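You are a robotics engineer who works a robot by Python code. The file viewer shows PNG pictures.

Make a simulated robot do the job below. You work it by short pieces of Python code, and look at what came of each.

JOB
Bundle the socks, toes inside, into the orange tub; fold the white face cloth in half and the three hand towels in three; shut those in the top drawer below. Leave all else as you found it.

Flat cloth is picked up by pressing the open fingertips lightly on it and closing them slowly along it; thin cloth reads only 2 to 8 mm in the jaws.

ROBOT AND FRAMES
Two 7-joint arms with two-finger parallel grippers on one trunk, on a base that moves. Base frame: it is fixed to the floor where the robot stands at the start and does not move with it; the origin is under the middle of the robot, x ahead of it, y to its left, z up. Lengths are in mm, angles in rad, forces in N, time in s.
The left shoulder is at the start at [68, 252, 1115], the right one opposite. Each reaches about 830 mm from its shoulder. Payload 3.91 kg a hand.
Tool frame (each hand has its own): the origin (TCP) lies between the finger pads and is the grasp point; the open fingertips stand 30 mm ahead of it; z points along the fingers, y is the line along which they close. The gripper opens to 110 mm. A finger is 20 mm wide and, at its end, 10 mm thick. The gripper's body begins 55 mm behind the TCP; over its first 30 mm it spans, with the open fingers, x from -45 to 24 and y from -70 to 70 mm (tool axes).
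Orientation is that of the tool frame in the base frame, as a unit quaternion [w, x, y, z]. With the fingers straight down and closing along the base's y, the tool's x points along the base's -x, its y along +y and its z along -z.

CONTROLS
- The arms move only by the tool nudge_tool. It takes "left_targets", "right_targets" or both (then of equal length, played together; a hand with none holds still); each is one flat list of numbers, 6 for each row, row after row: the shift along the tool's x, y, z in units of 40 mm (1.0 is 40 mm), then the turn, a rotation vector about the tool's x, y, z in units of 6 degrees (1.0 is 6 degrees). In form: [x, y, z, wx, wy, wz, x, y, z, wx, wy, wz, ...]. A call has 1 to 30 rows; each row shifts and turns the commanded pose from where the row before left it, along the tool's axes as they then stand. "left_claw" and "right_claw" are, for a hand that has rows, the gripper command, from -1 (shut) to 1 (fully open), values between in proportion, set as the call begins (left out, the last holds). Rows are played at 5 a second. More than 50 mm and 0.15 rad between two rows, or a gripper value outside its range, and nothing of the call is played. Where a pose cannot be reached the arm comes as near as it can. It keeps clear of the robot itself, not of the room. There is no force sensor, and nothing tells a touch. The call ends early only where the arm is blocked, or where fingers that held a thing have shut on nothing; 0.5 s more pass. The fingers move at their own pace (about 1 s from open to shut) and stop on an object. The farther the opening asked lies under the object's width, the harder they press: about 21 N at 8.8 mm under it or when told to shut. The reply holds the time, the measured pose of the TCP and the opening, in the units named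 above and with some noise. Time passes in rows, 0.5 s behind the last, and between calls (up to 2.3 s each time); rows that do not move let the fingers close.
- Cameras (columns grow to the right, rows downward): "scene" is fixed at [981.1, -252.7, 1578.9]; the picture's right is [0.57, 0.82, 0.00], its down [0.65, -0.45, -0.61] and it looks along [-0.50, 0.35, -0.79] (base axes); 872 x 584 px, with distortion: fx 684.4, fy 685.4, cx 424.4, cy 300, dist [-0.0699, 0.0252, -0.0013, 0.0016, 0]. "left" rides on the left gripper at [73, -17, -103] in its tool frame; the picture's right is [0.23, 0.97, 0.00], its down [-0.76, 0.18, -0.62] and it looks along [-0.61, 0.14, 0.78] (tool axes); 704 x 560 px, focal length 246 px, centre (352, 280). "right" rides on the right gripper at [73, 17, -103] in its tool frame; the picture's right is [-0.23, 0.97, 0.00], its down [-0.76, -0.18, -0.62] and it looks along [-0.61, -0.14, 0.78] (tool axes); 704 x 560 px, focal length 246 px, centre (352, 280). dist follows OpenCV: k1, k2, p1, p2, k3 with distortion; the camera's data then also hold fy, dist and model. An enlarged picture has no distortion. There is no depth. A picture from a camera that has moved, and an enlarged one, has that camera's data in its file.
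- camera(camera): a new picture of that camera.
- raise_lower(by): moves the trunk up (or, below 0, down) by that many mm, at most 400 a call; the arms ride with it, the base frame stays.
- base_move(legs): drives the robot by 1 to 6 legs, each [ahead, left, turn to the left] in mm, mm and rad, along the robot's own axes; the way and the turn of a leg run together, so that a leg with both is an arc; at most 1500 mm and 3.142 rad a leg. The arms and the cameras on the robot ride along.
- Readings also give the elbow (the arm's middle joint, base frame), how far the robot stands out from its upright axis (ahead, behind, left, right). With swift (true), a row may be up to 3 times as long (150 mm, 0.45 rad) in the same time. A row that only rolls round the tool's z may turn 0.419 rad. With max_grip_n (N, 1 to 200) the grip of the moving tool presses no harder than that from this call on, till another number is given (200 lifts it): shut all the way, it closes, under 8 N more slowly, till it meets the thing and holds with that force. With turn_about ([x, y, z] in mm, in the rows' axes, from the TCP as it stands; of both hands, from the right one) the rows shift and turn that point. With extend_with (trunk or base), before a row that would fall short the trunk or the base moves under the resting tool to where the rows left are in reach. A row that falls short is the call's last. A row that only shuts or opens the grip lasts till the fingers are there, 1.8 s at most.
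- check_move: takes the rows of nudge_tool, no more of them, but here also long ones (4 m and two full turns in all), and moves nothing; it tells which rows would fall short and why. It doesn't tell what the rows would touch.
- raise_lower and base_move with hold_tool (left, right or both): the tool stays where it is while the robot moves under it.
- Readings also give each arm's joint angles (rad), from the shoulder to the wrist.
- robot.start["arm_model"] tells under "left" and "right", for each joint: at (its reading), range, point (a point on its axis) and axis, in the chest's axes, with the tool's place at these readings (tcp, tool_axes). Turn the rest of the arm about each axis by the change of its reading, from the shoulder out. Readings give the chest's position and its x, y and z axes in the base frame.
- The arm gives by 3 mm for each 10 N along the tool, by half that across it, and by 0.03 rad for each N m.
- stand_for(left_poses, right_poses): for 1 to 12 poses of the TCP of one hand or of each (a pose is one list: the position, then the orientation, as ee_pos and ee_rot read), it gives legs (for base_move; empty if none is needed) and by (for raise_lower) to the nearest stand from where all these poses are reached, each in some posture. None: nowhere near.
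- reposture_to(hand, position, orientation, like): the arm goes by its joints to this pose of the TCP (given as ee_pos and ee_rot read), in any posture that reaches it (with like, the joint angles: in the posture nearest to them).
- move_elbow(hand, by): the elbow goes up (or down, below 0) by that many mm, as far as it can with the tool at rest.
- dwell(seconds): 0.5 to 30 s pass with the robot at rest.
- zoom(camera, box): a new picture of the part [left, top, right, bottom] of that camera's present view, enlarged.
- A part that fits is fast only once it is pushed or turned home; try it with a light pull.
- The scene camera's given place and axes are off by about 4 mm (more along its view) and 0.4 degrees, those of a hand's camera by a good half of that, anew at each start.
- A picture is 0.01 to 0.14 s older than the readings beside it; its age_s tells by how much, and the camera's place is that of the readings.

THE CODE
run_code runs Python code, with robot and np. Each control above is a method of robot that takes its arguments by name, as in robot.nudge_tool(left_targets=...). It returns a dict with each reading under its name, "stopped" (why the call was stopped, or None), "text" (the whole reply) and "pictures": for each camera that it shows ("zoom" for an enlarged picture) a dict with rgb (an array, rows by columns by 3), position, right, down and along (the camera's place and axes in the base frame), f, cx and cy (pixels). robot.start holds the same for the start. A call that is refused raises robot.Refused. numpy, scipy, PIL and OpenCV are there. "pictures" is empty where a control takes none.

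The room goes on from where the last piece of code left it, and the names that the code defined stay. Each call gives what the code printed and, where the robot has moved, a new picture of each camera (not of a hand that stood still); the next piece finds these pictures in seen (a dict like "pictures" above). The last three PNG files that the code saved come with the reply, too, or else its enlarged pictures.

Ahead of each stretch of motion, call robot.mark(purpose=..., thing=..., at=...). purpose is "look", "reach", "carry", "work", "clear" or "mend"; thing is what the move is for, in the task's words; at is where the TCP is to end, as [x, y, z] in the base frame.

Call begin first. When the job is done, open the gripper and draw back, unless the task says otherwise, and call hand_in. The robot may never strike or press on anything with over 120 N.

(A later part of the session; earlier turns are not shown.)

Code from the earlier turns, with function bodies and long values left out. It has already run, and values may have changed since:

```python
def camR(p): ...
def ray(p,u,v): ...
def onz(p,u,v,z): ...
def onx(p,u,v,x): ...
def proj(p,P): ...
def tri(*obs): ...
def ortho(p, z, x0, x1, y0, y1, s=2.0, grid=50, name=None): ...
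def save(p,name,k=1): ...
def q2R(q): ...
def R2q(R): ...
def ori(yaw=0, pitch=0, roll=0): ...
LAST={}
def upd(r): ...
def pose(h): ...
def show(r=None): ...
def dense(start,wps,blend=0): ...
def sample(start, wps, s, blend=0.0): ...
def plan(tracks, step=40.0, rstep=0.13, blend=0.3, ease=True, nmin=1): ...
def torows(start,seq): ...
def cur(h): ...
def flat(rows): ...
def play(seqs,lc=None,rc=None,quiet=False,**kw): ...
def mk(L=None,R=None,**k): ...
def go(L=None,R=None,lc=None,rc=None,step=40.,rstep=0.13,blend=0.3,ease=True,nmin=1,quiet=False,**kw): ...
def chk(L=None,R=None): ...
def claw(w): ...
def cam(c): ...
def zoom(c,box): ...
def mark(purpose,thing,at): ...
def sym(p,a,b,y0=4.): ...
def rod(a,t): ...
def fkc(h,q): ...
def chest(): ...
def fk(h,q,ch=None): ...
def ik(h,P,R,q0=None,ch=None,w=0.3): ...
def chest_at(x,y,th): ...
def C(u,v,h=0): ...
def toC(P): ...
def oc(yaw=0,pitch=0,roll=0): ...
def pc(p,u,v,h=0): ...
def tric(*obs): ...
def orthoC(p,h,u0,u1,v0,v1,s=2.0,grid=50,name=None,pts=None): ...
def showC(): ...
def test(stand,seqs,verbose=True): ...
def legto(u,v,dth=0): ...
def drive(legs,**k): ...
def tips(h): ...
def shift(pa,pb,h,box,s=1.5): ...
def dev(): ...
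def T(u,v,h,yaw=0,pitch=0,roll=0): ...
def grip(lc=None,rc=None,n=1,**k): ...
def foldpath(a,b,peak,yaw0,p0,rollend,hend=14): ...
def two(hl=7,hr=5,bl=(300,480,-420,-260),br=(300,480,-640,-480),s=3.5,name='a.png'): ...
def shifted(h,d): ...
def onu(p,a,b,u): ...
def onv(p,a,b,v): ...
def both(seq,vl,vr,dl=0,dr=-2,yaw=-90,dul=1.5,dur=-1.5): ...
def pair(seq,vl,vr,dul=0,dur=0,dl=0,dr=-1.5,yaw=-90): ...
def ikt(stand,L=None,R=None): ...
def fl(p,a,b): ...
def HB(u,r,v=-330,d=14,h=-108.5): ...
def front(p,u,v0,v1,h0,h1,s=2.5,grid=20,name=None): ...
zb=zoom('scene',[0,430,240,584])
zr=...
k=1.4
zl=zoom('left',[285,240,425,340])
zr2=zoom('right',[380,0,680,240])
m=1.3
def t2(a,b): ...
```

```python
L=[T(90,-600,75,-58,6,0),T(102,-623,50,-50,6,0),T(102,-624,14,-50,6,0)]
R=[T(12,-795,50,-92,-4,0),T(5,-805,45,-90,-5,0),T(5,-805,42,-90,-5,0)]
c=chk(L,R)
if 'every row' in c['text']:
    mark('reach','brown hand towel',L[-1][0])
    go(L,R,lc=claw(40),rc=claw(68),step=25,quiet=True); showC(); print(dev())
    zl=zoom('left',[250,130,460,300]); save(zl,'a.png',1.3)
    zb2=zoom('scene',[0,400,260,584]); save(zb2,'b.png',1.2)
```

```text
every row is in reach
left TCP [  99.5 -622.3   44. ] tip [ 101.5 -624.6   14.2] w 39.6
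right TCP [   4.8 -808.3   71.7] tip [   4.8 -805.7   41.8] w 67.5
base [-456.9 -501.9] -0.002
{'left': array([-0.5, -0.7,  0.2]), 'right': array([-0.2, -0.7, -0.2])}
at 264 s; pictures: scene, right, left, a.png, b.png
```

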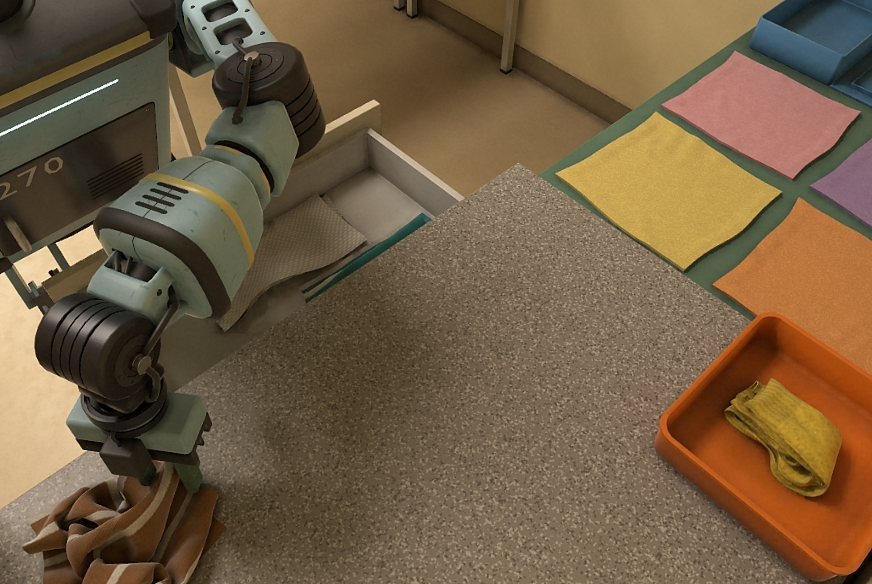

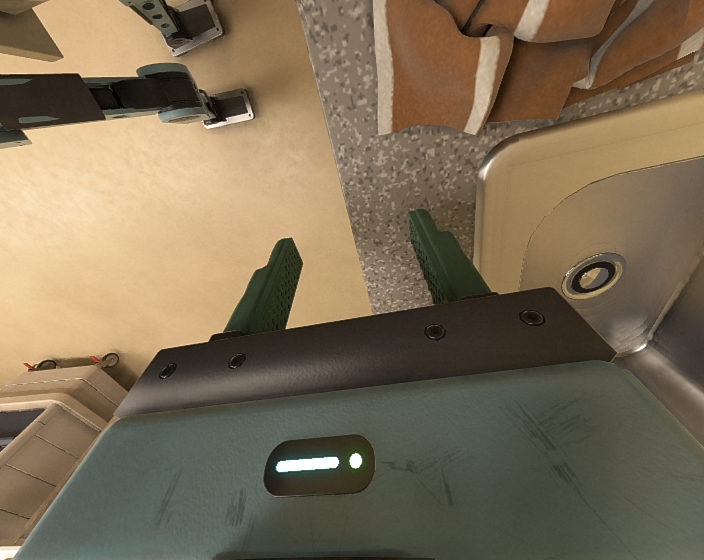

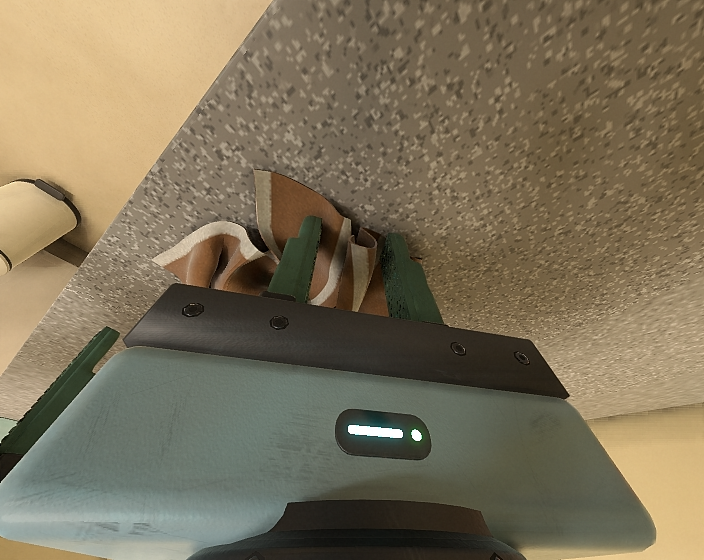

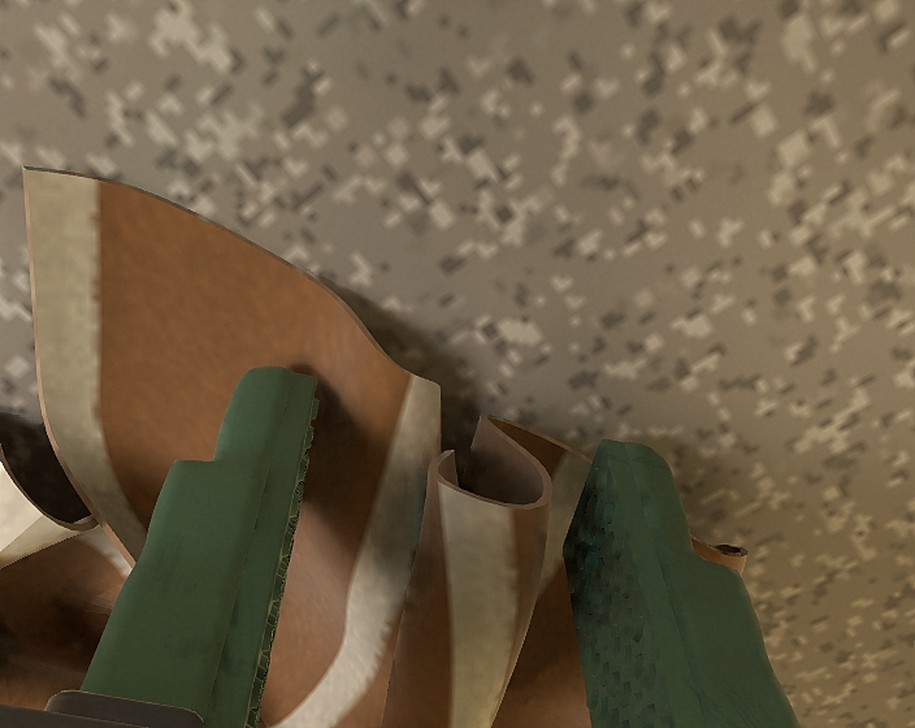

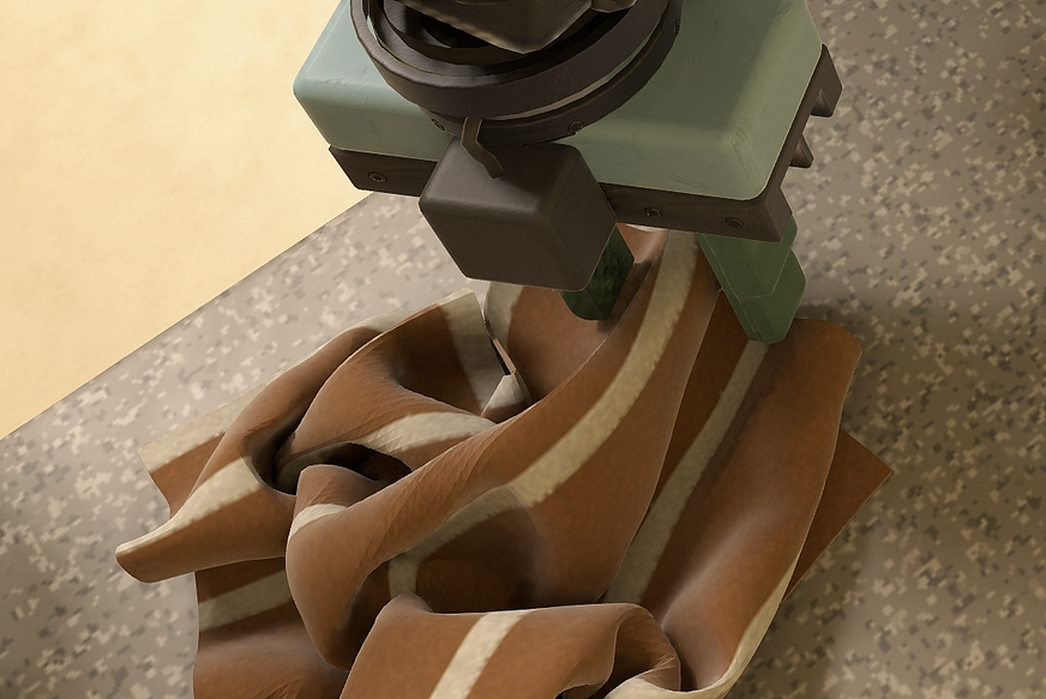

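```python
for h in(3,10,15,20): print(h,pc(zl,438/m,384/m,h).round(1),pc(zl,408/m,374/m,h).round(1),pc(zl,482/m,416/m,h).round(1))
print(tips('left'))
```

```text
3 [  93.8 -620.6    3. ] [  89.9 -623.1    3. ] [ 101.9 -618.5    3. ]
10 [  90.6 -618.    10. ] [  86.9 -620.4   10. ] [  98.3 -616.    10. ]
15 [  88.3 -616.1   15. ] [  84.8 -618.4   15. ] [  95.7 -614.2   15. ]
20 [  86.  -614.2   20. ] [  82.6 -616.4   20. ] [  93.1 -612.4   20. ]
[array([  82.54728781, -640.60372419,   14.13752351]), array([ 120.42774576, -608.58452268,   14.17802076])]
at 264 s; pictures: none, as the robot has not moved
```

```python
go(L=[T(102,-624,18,-50,6,0)],quiet=True)
grip(lc=-1,max_grip_n=20)
zl=zoom('left',[250,130,460,300]); save(zl,'a.png',1.3)
if LAST['left_gripper_width']>1.2:
    L=[T(104,-610,40,-65,6,0),T(106,-565,48,-90,8,0)]
    mark('work','brown hand towel',L[-1][0])
    go(L=L,step=20,quiet=True); showC()
    zb2=zoom('scene',[0,400,300,584]); save(zb2,'b.png',1.3)
    pr=cam('right'); orthoC(pr,4,0,180,-800,-660,s=6,grid=10,name='c.png');
```

```text
grip 5.7 67.5 None 265.6
left TCP [ 105.8 -562.    78. ] tip [ 105.8 -566.    48.3] w 3.7
right TCP [   5.  -808.4   71.7] tip [   5.  -805.8   41.8] w 67.5
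base [-456.9 -501.9] -0.002
at 268 s; pictures: scene, left, a.png, b.png, c.png
```

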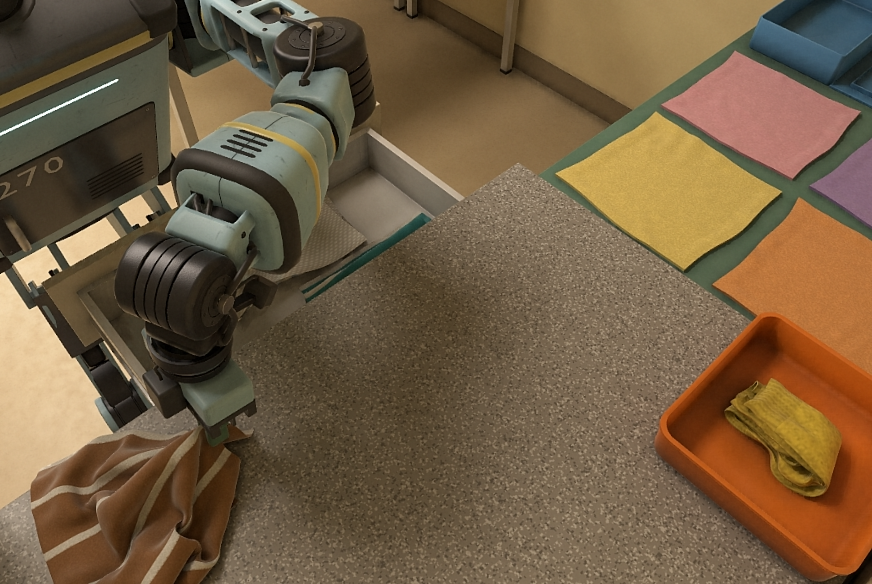

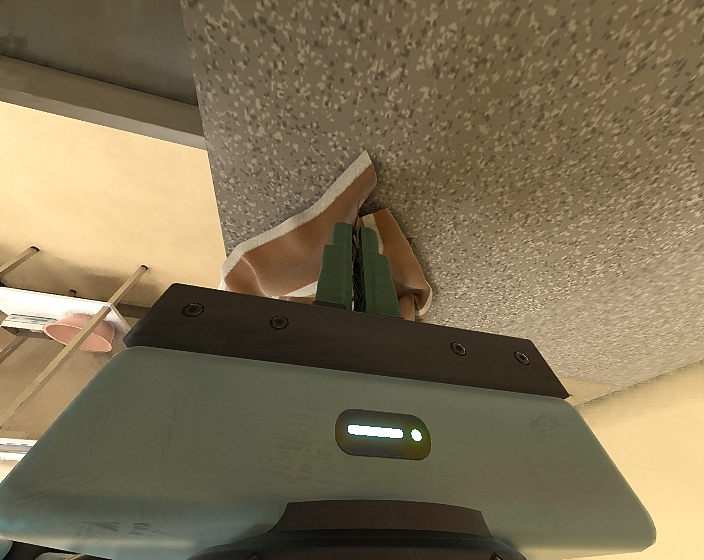

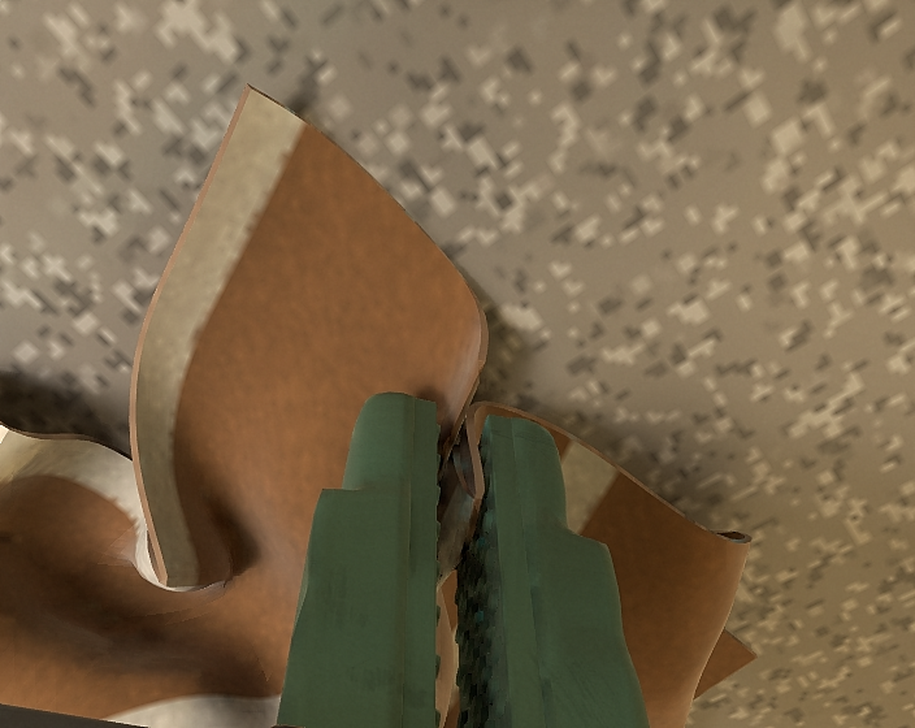

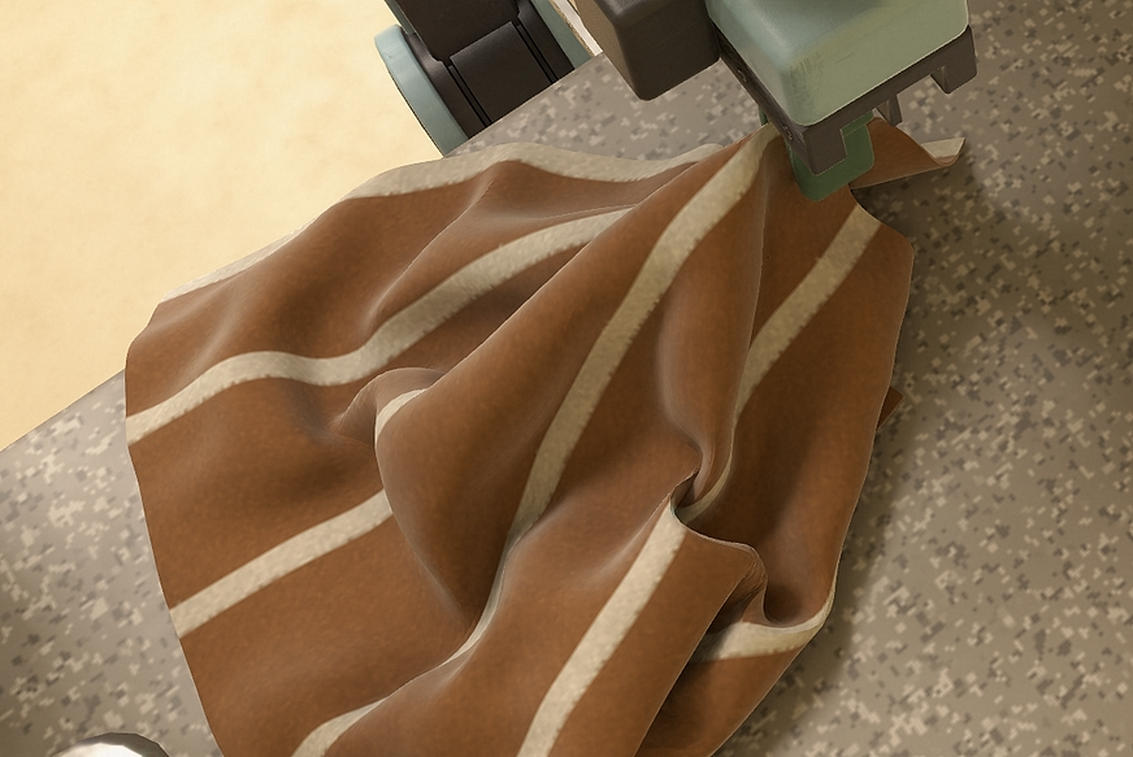

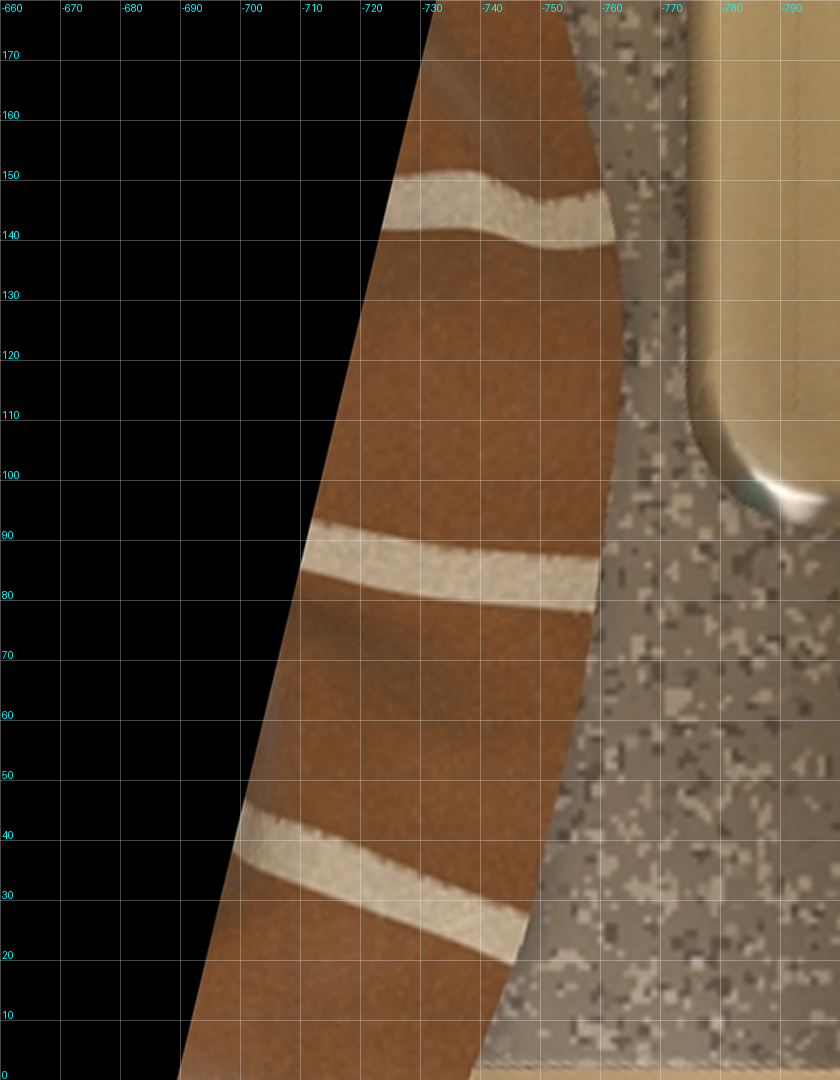

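```python
zl=zoom('left',[300,140,430,310]); save(zl,'a.png',1.4)
zb3=zoom('scene',[130,390,280,490]); save(zb3,'b.png',1.2)
```

```text
at 268 s; pictures: a.png, b.png
```

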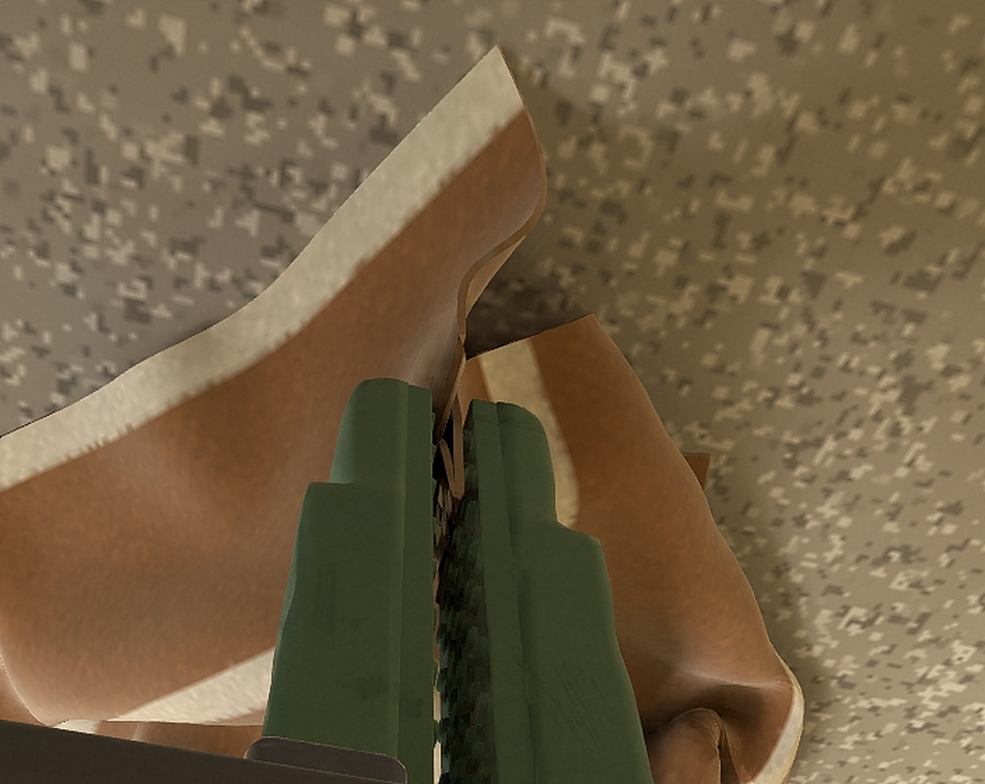

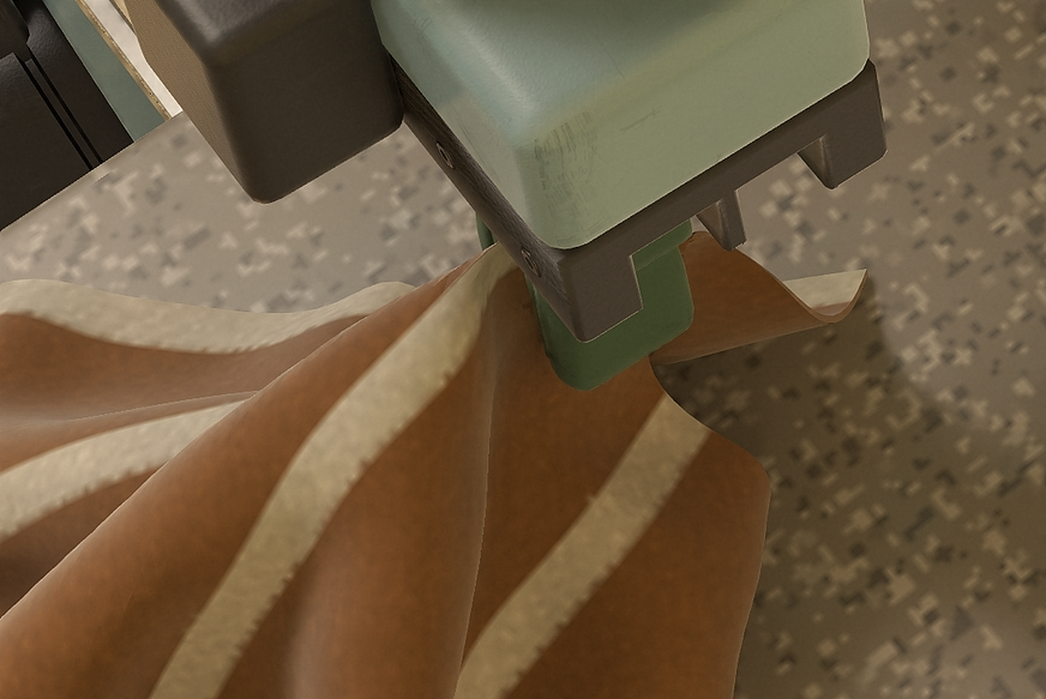

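```python
L=[T(103,-553,44,-90,8,0),T(100,-542,36,-90,7,0),T(98,-532,26,-90,5,0)]
R=[T(60,-755,40,-95,-5,0),T(77,-742,20,-97,-5,0),T(77,-742,3,-97,-5,0)]
c=chk(L,R)
if 'every row' in c['text']:
    mark('mend','brown hand towel',L[-1][0])
    go(L,R,step=16,quiet=True); print(dev())
    grip(lc=claw(68),max_grip_n=200); showC()
    two(3,3,(0,220,-620,-470),(0,220,-800,-660),s=3.5)
    zb2=zoom('scene',[20,350,320,584]); save(zb2,'b.png',1.3)
```

```text
every row is in reach
{'left': array([-0.7, -0. , -0.2]), 'right': array([ 0.9, -0.1,  1.3])}
grip 68.4 67.5 None 271.0
left TCP [  97.4 -529.7   55.6] tip [  97.5 -532.3   25.7] w 68.4
right TCP [  77.5 -744.8   34.3] tip [  77.9 -742.3    4.4] w 67.5
base [-456.9 -501.9] -0.002
at 271 s; pictures: scene, right, left, a.png, b.png
```

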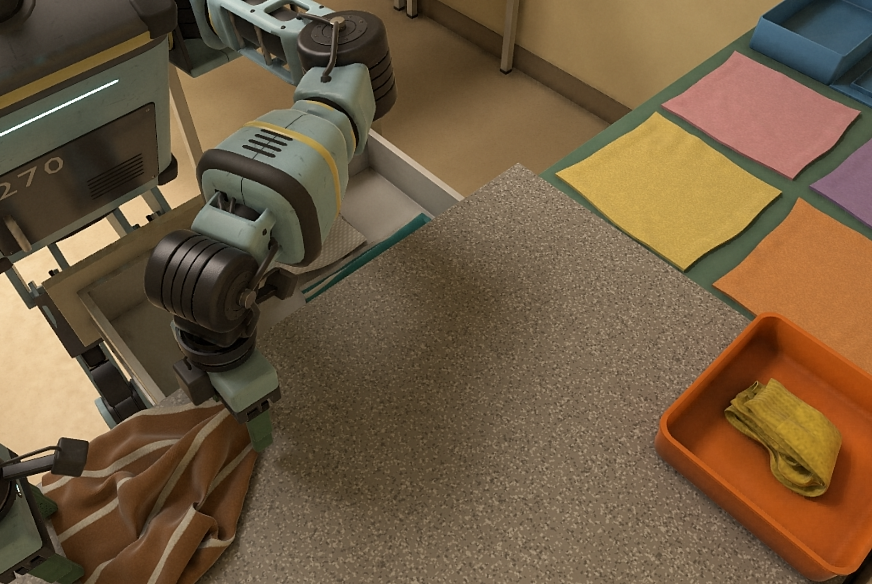

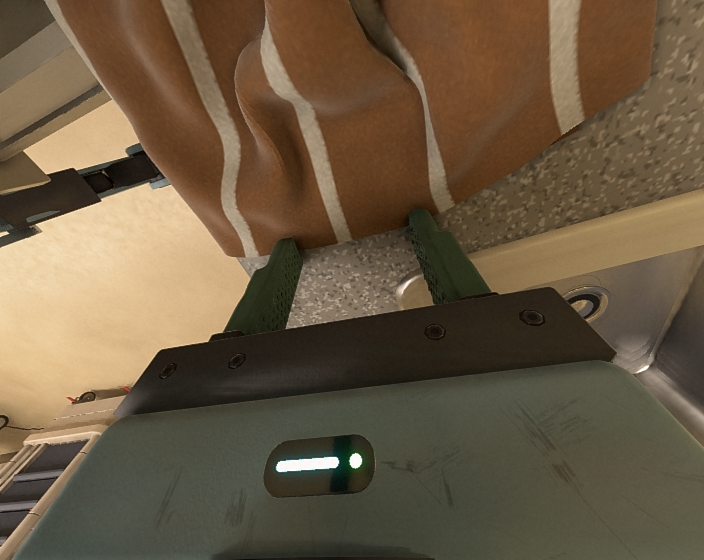

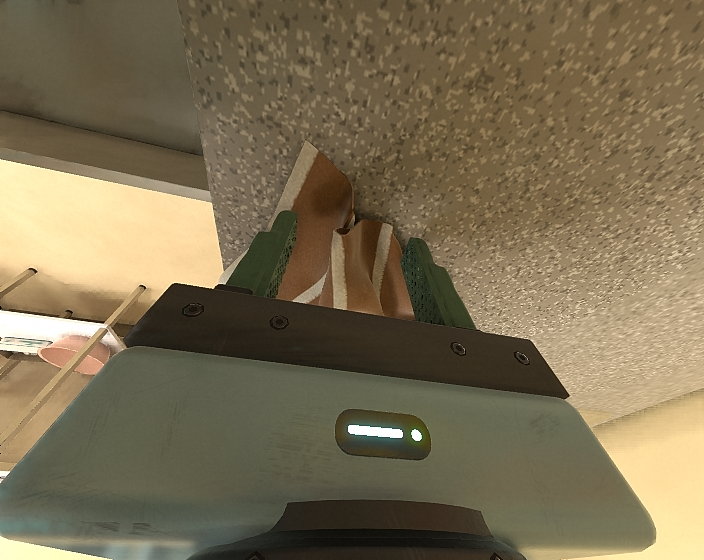

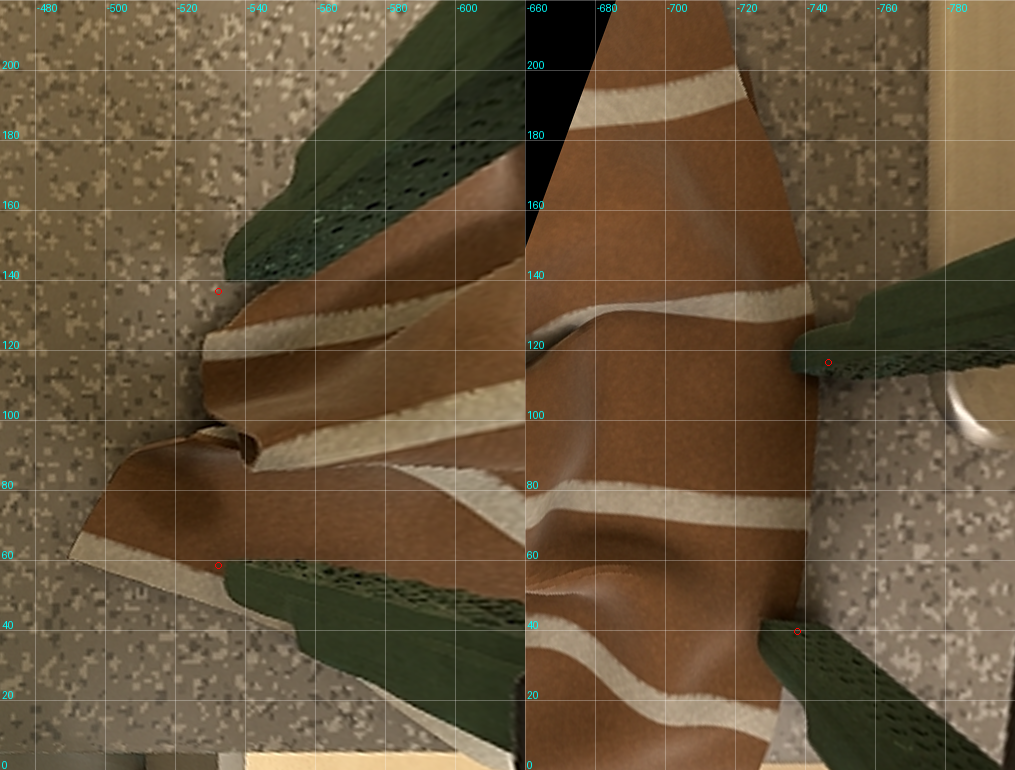

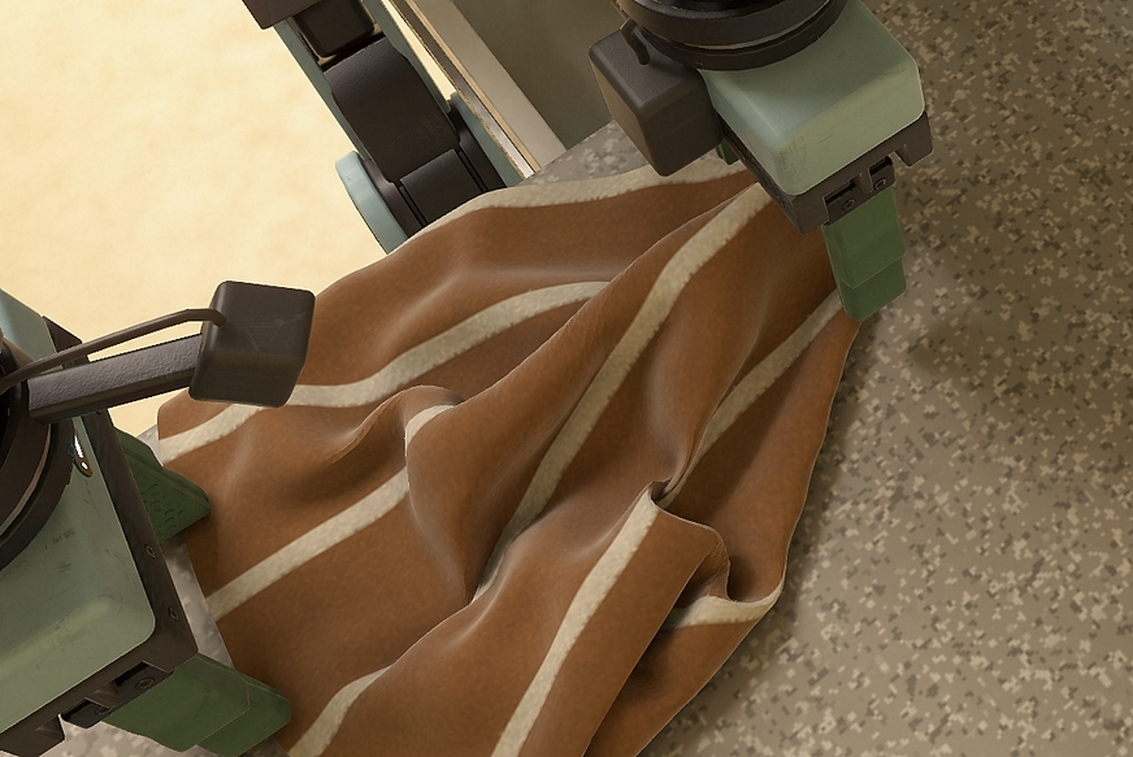

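```python
zl=zoom('left',[240,125,430,290]); save(zl,'a.png',1.4)
orthoC(zl,4,20,150,-590,-470,s=7,grid=10,name='b.png');
```

```text
at 271 s; pictures: a.png, b.png
```

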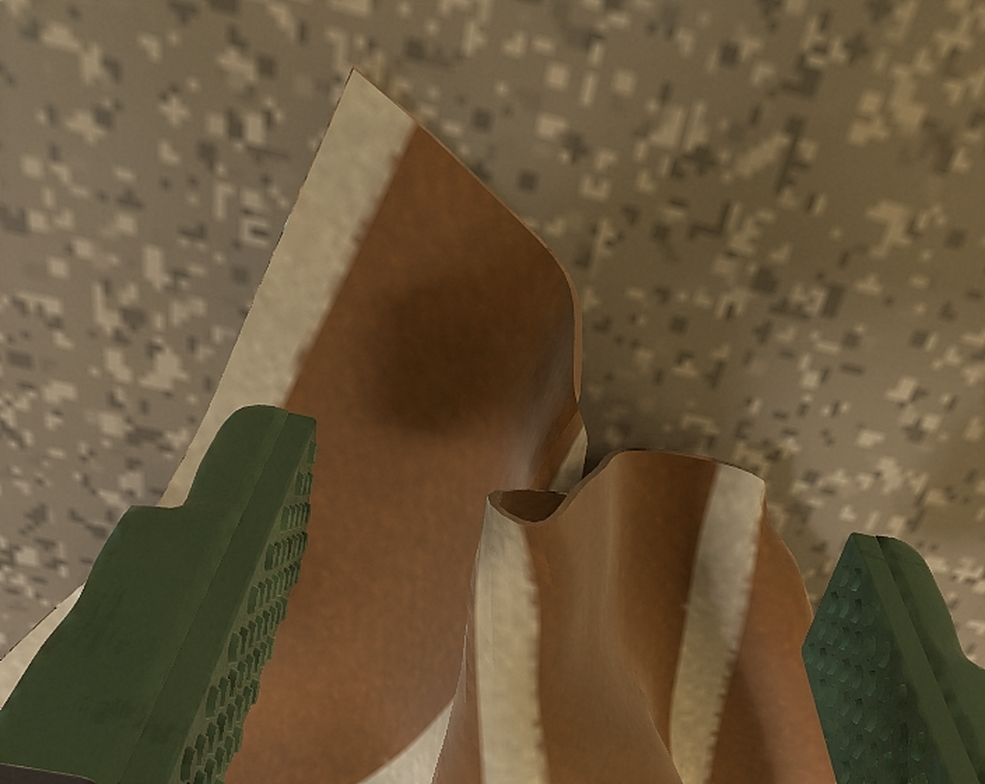

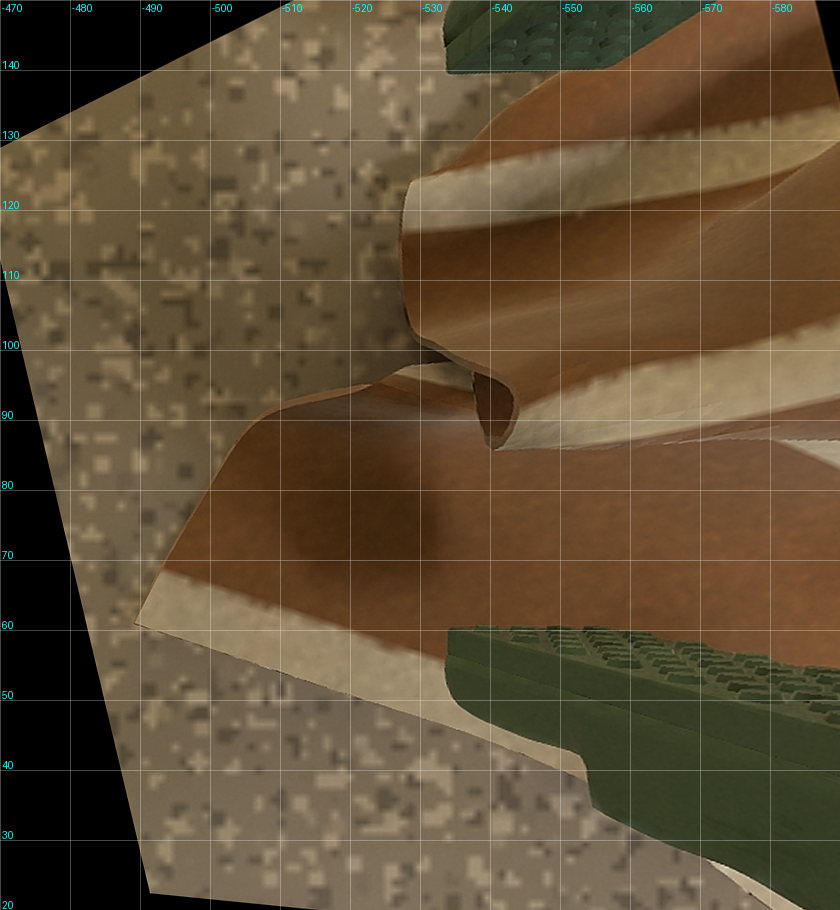

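```python
L=[T(85,-515,40,-98,5,1),T(66,-509.6,24,-108,5,3.5),T(65.5,-509.6,12,-108,5,3.5),T(65.5,-509.6,3,-108,5,3.5)]
R=[T(77,-741,15,-97,-5,0),T(68,-725,17,-97,-5,0),T(67,-724,10,-97,-5,0),T(67,-724,2,-97,-5,0)]
c=chk(L,R)
if 'every row' in c['text']:
    mark('mend','brown hand towel',L[-1][0])
    go(L,R,lc=claw(37),step=14,quiet=True,blend=0.2); showC(); print(dev())
    two(3,3,(0,160,-600,-470),(0,160,-780,-660),s=4.5)
```

```text
every row is in reach
left TCP [  63.9 -507.7   36.2] tip [  65.  -510.7    6.4] w 37.0
right TCP [  66.8 -726.6   34.8] tip [  67.3 -724.1    4.9] w 67.5
base [-456.9 -501.9] -0.002
{'left': array([-0.6, -1.2,  3.4]), 'right': array([ 0.1, -0. ,  2.9])}
at 273 s; pictures: scene, right, left, a.png
```

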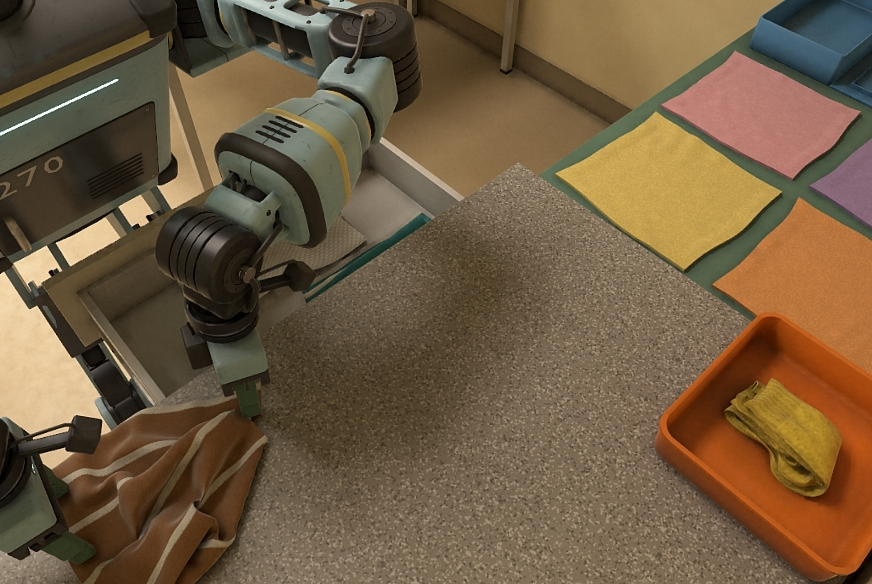

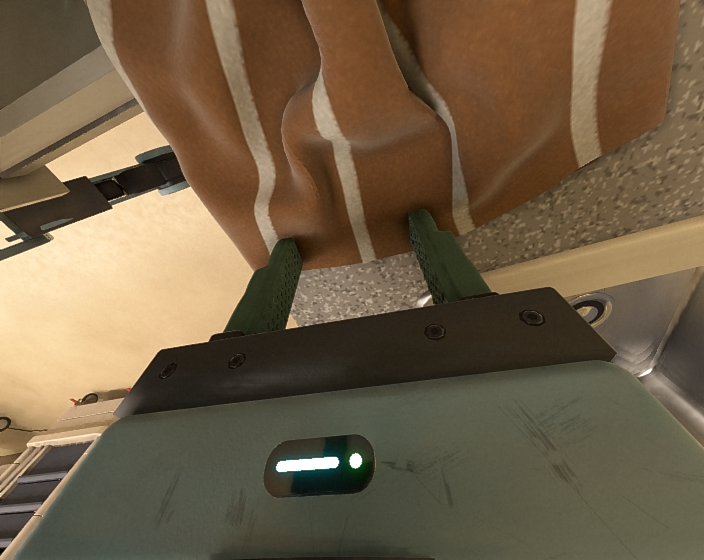

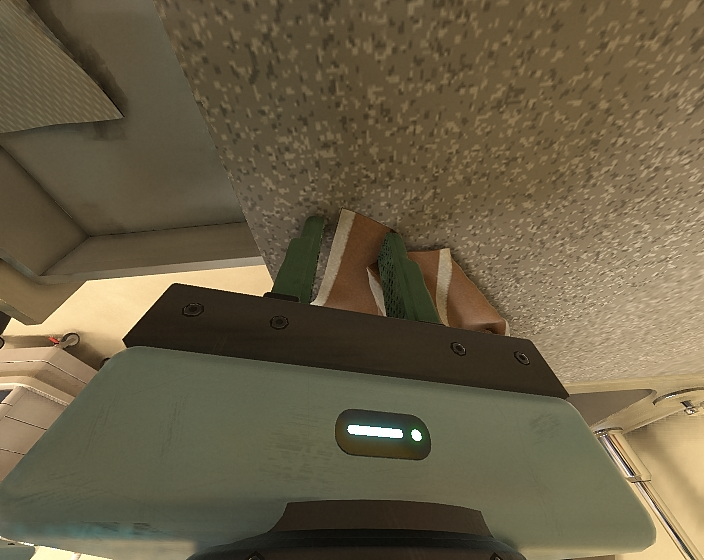

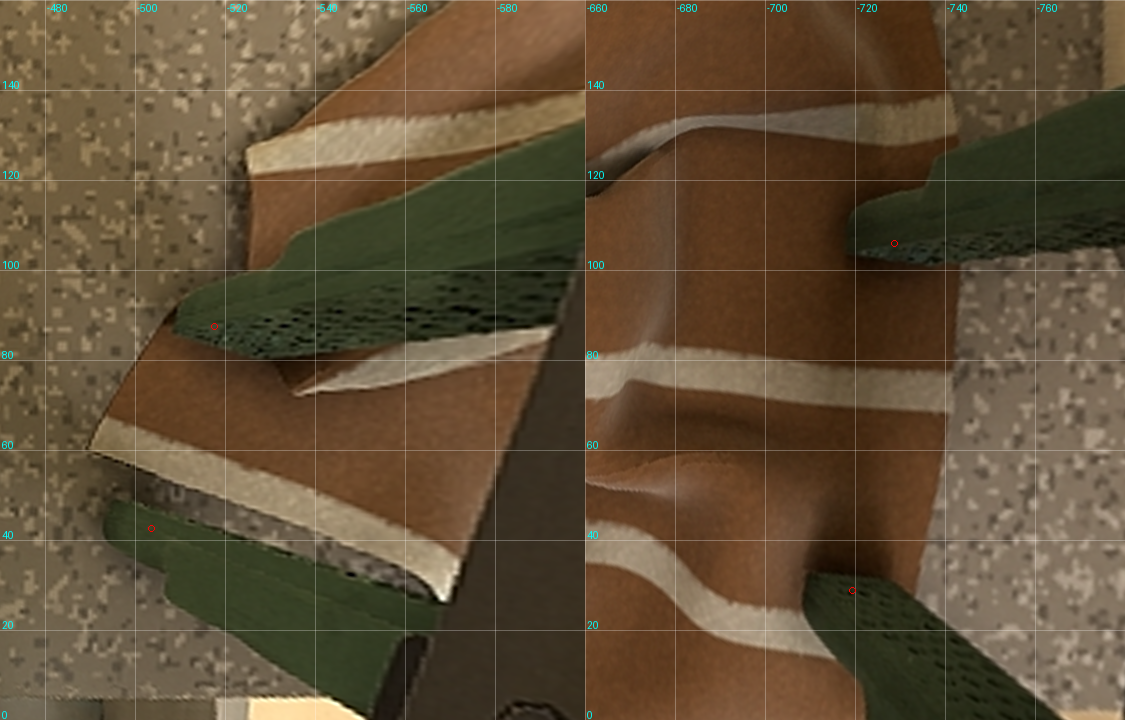

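```python
zl=zoom('left',[300,190,460,320]); save(zl,'a.png',1.4)
zb3=zoom('scene',[190,370,300,460]); save(zb3,'b.png',1.0)
```

```text
at 273 s; pictures: a.png, b.png
```

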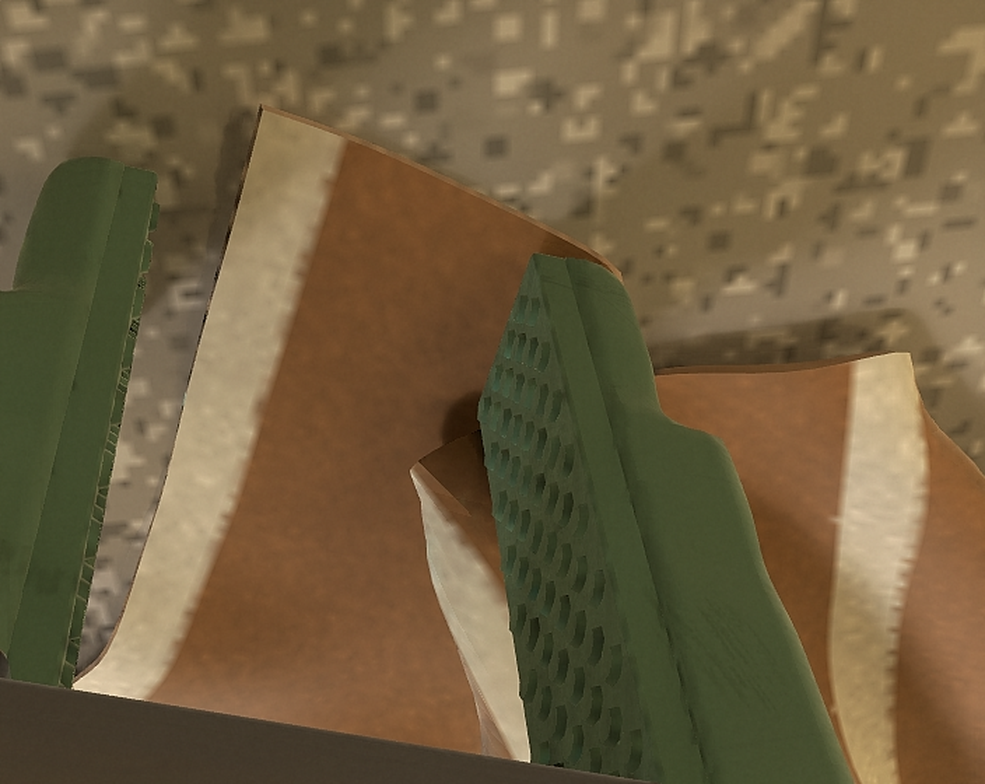

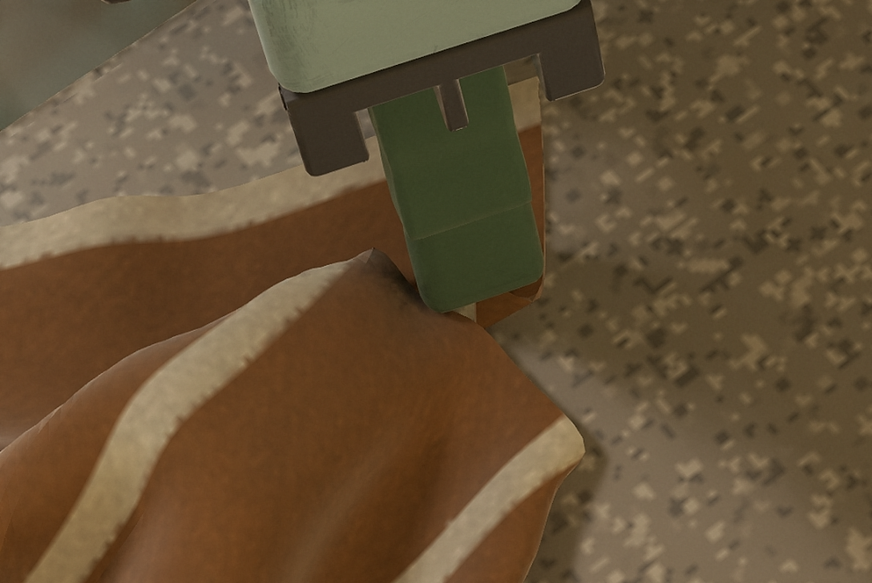

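```python
L=[T(64,-507,22,-108,5,2),T(53,-494.5,20,-108,5,-2),T(52,-494.5,5.5,-108,5,-2)]
mark('mend','brown hand towel',T(-8,-495,6,-100,5,-2)[0])
go(L=L,step=12,quiet=True,blend=0.2); print(dev())
zl=zoom('left',[280,170,480,330]); save(zl,'a.png',1.2)
```

```text
{'left': array([-1.1, -0.7,  1.3]), 'right': array([ 0.3, -0. ,  2.9])}
at 274 s; pictures: scene, left, a.png
```

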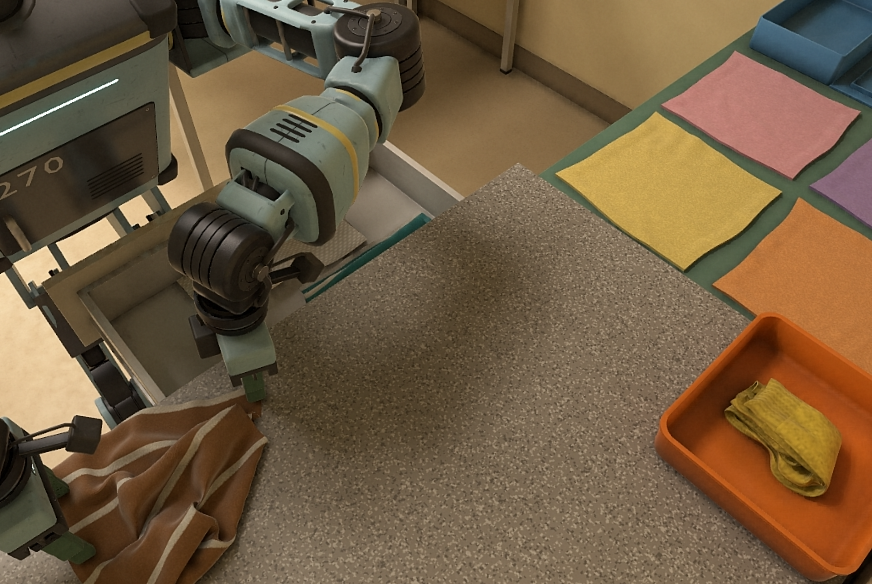

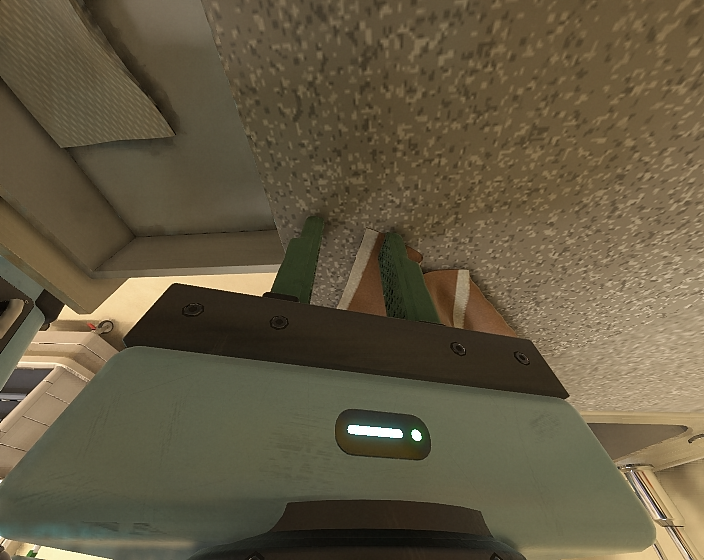

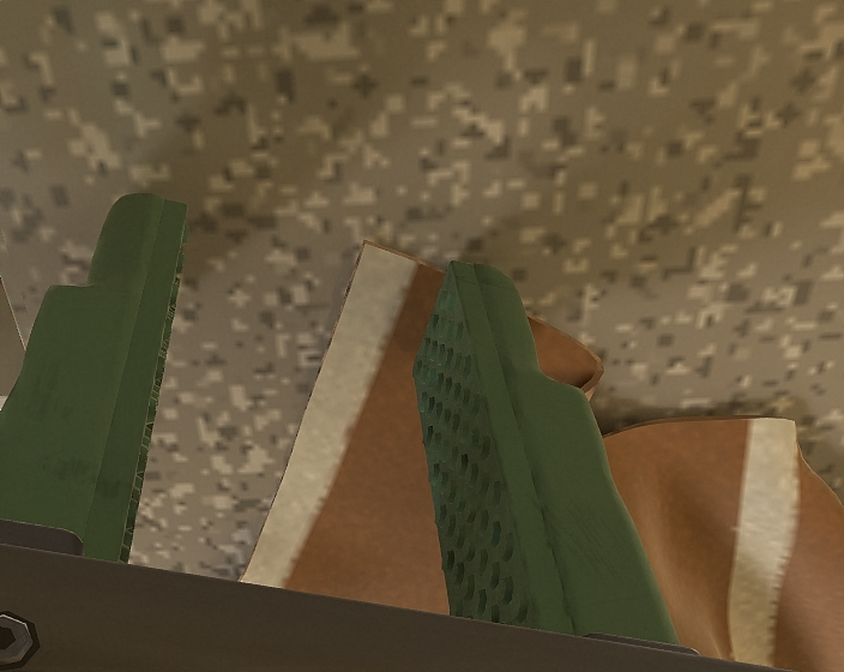

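```python
go(L=[T(-12,-495,5.3,-105,5,-2)],step=12,quiet=True); print(dev())
zb3=zoom('scene',[20,340,330,584]); save(zb3,'b.png',1.3)
```

```text
{'left': array([ 0. , -0.4,  1.2]), 'right': array([ 0.3, -0. ,  2.8])}
at 276 s; pictures: scene, left, b.png
```

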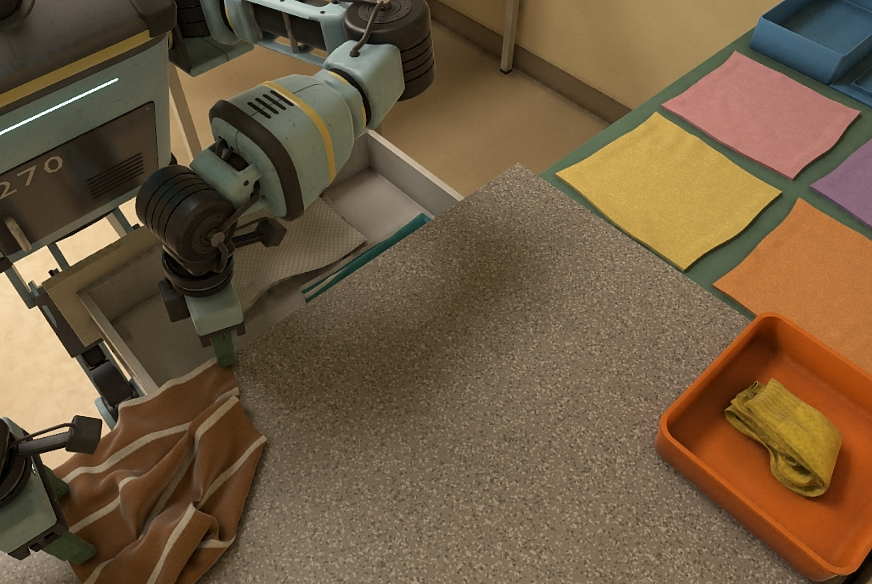

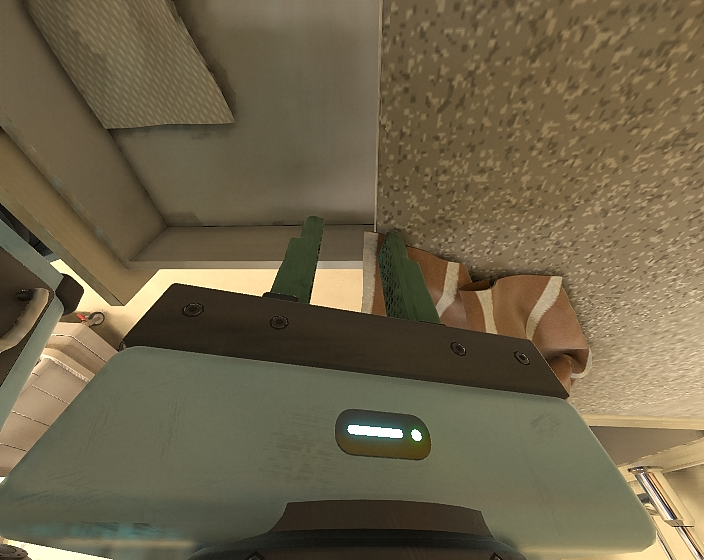

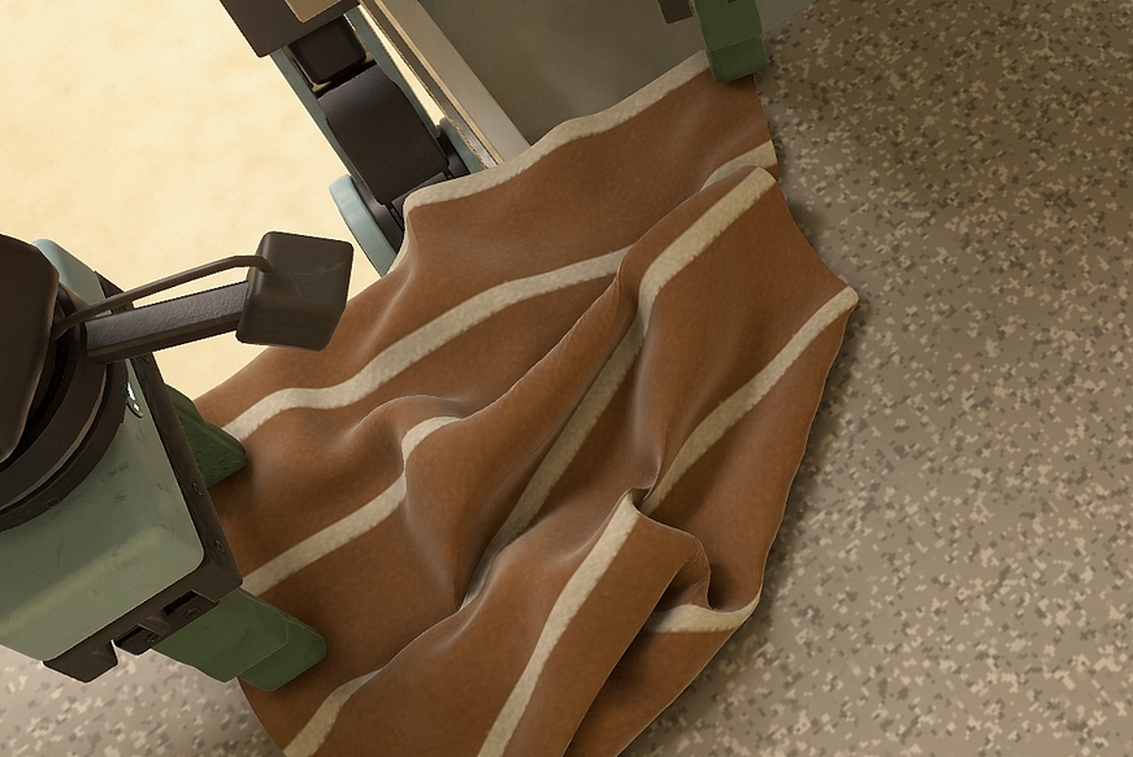

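```python
zl=zoom('left',[350,200,610,400]); save(zl,'a.png',1.3)
zb3=zoom('scene',[170,340,310,480]); 
orthoC(zb3,5,-20,160,-600,-470,s=5,grid=10,name='b.png'); save(zb3,'c.png')
```

```text
at 276 s; pictures: a.png, b.png, c.png
```

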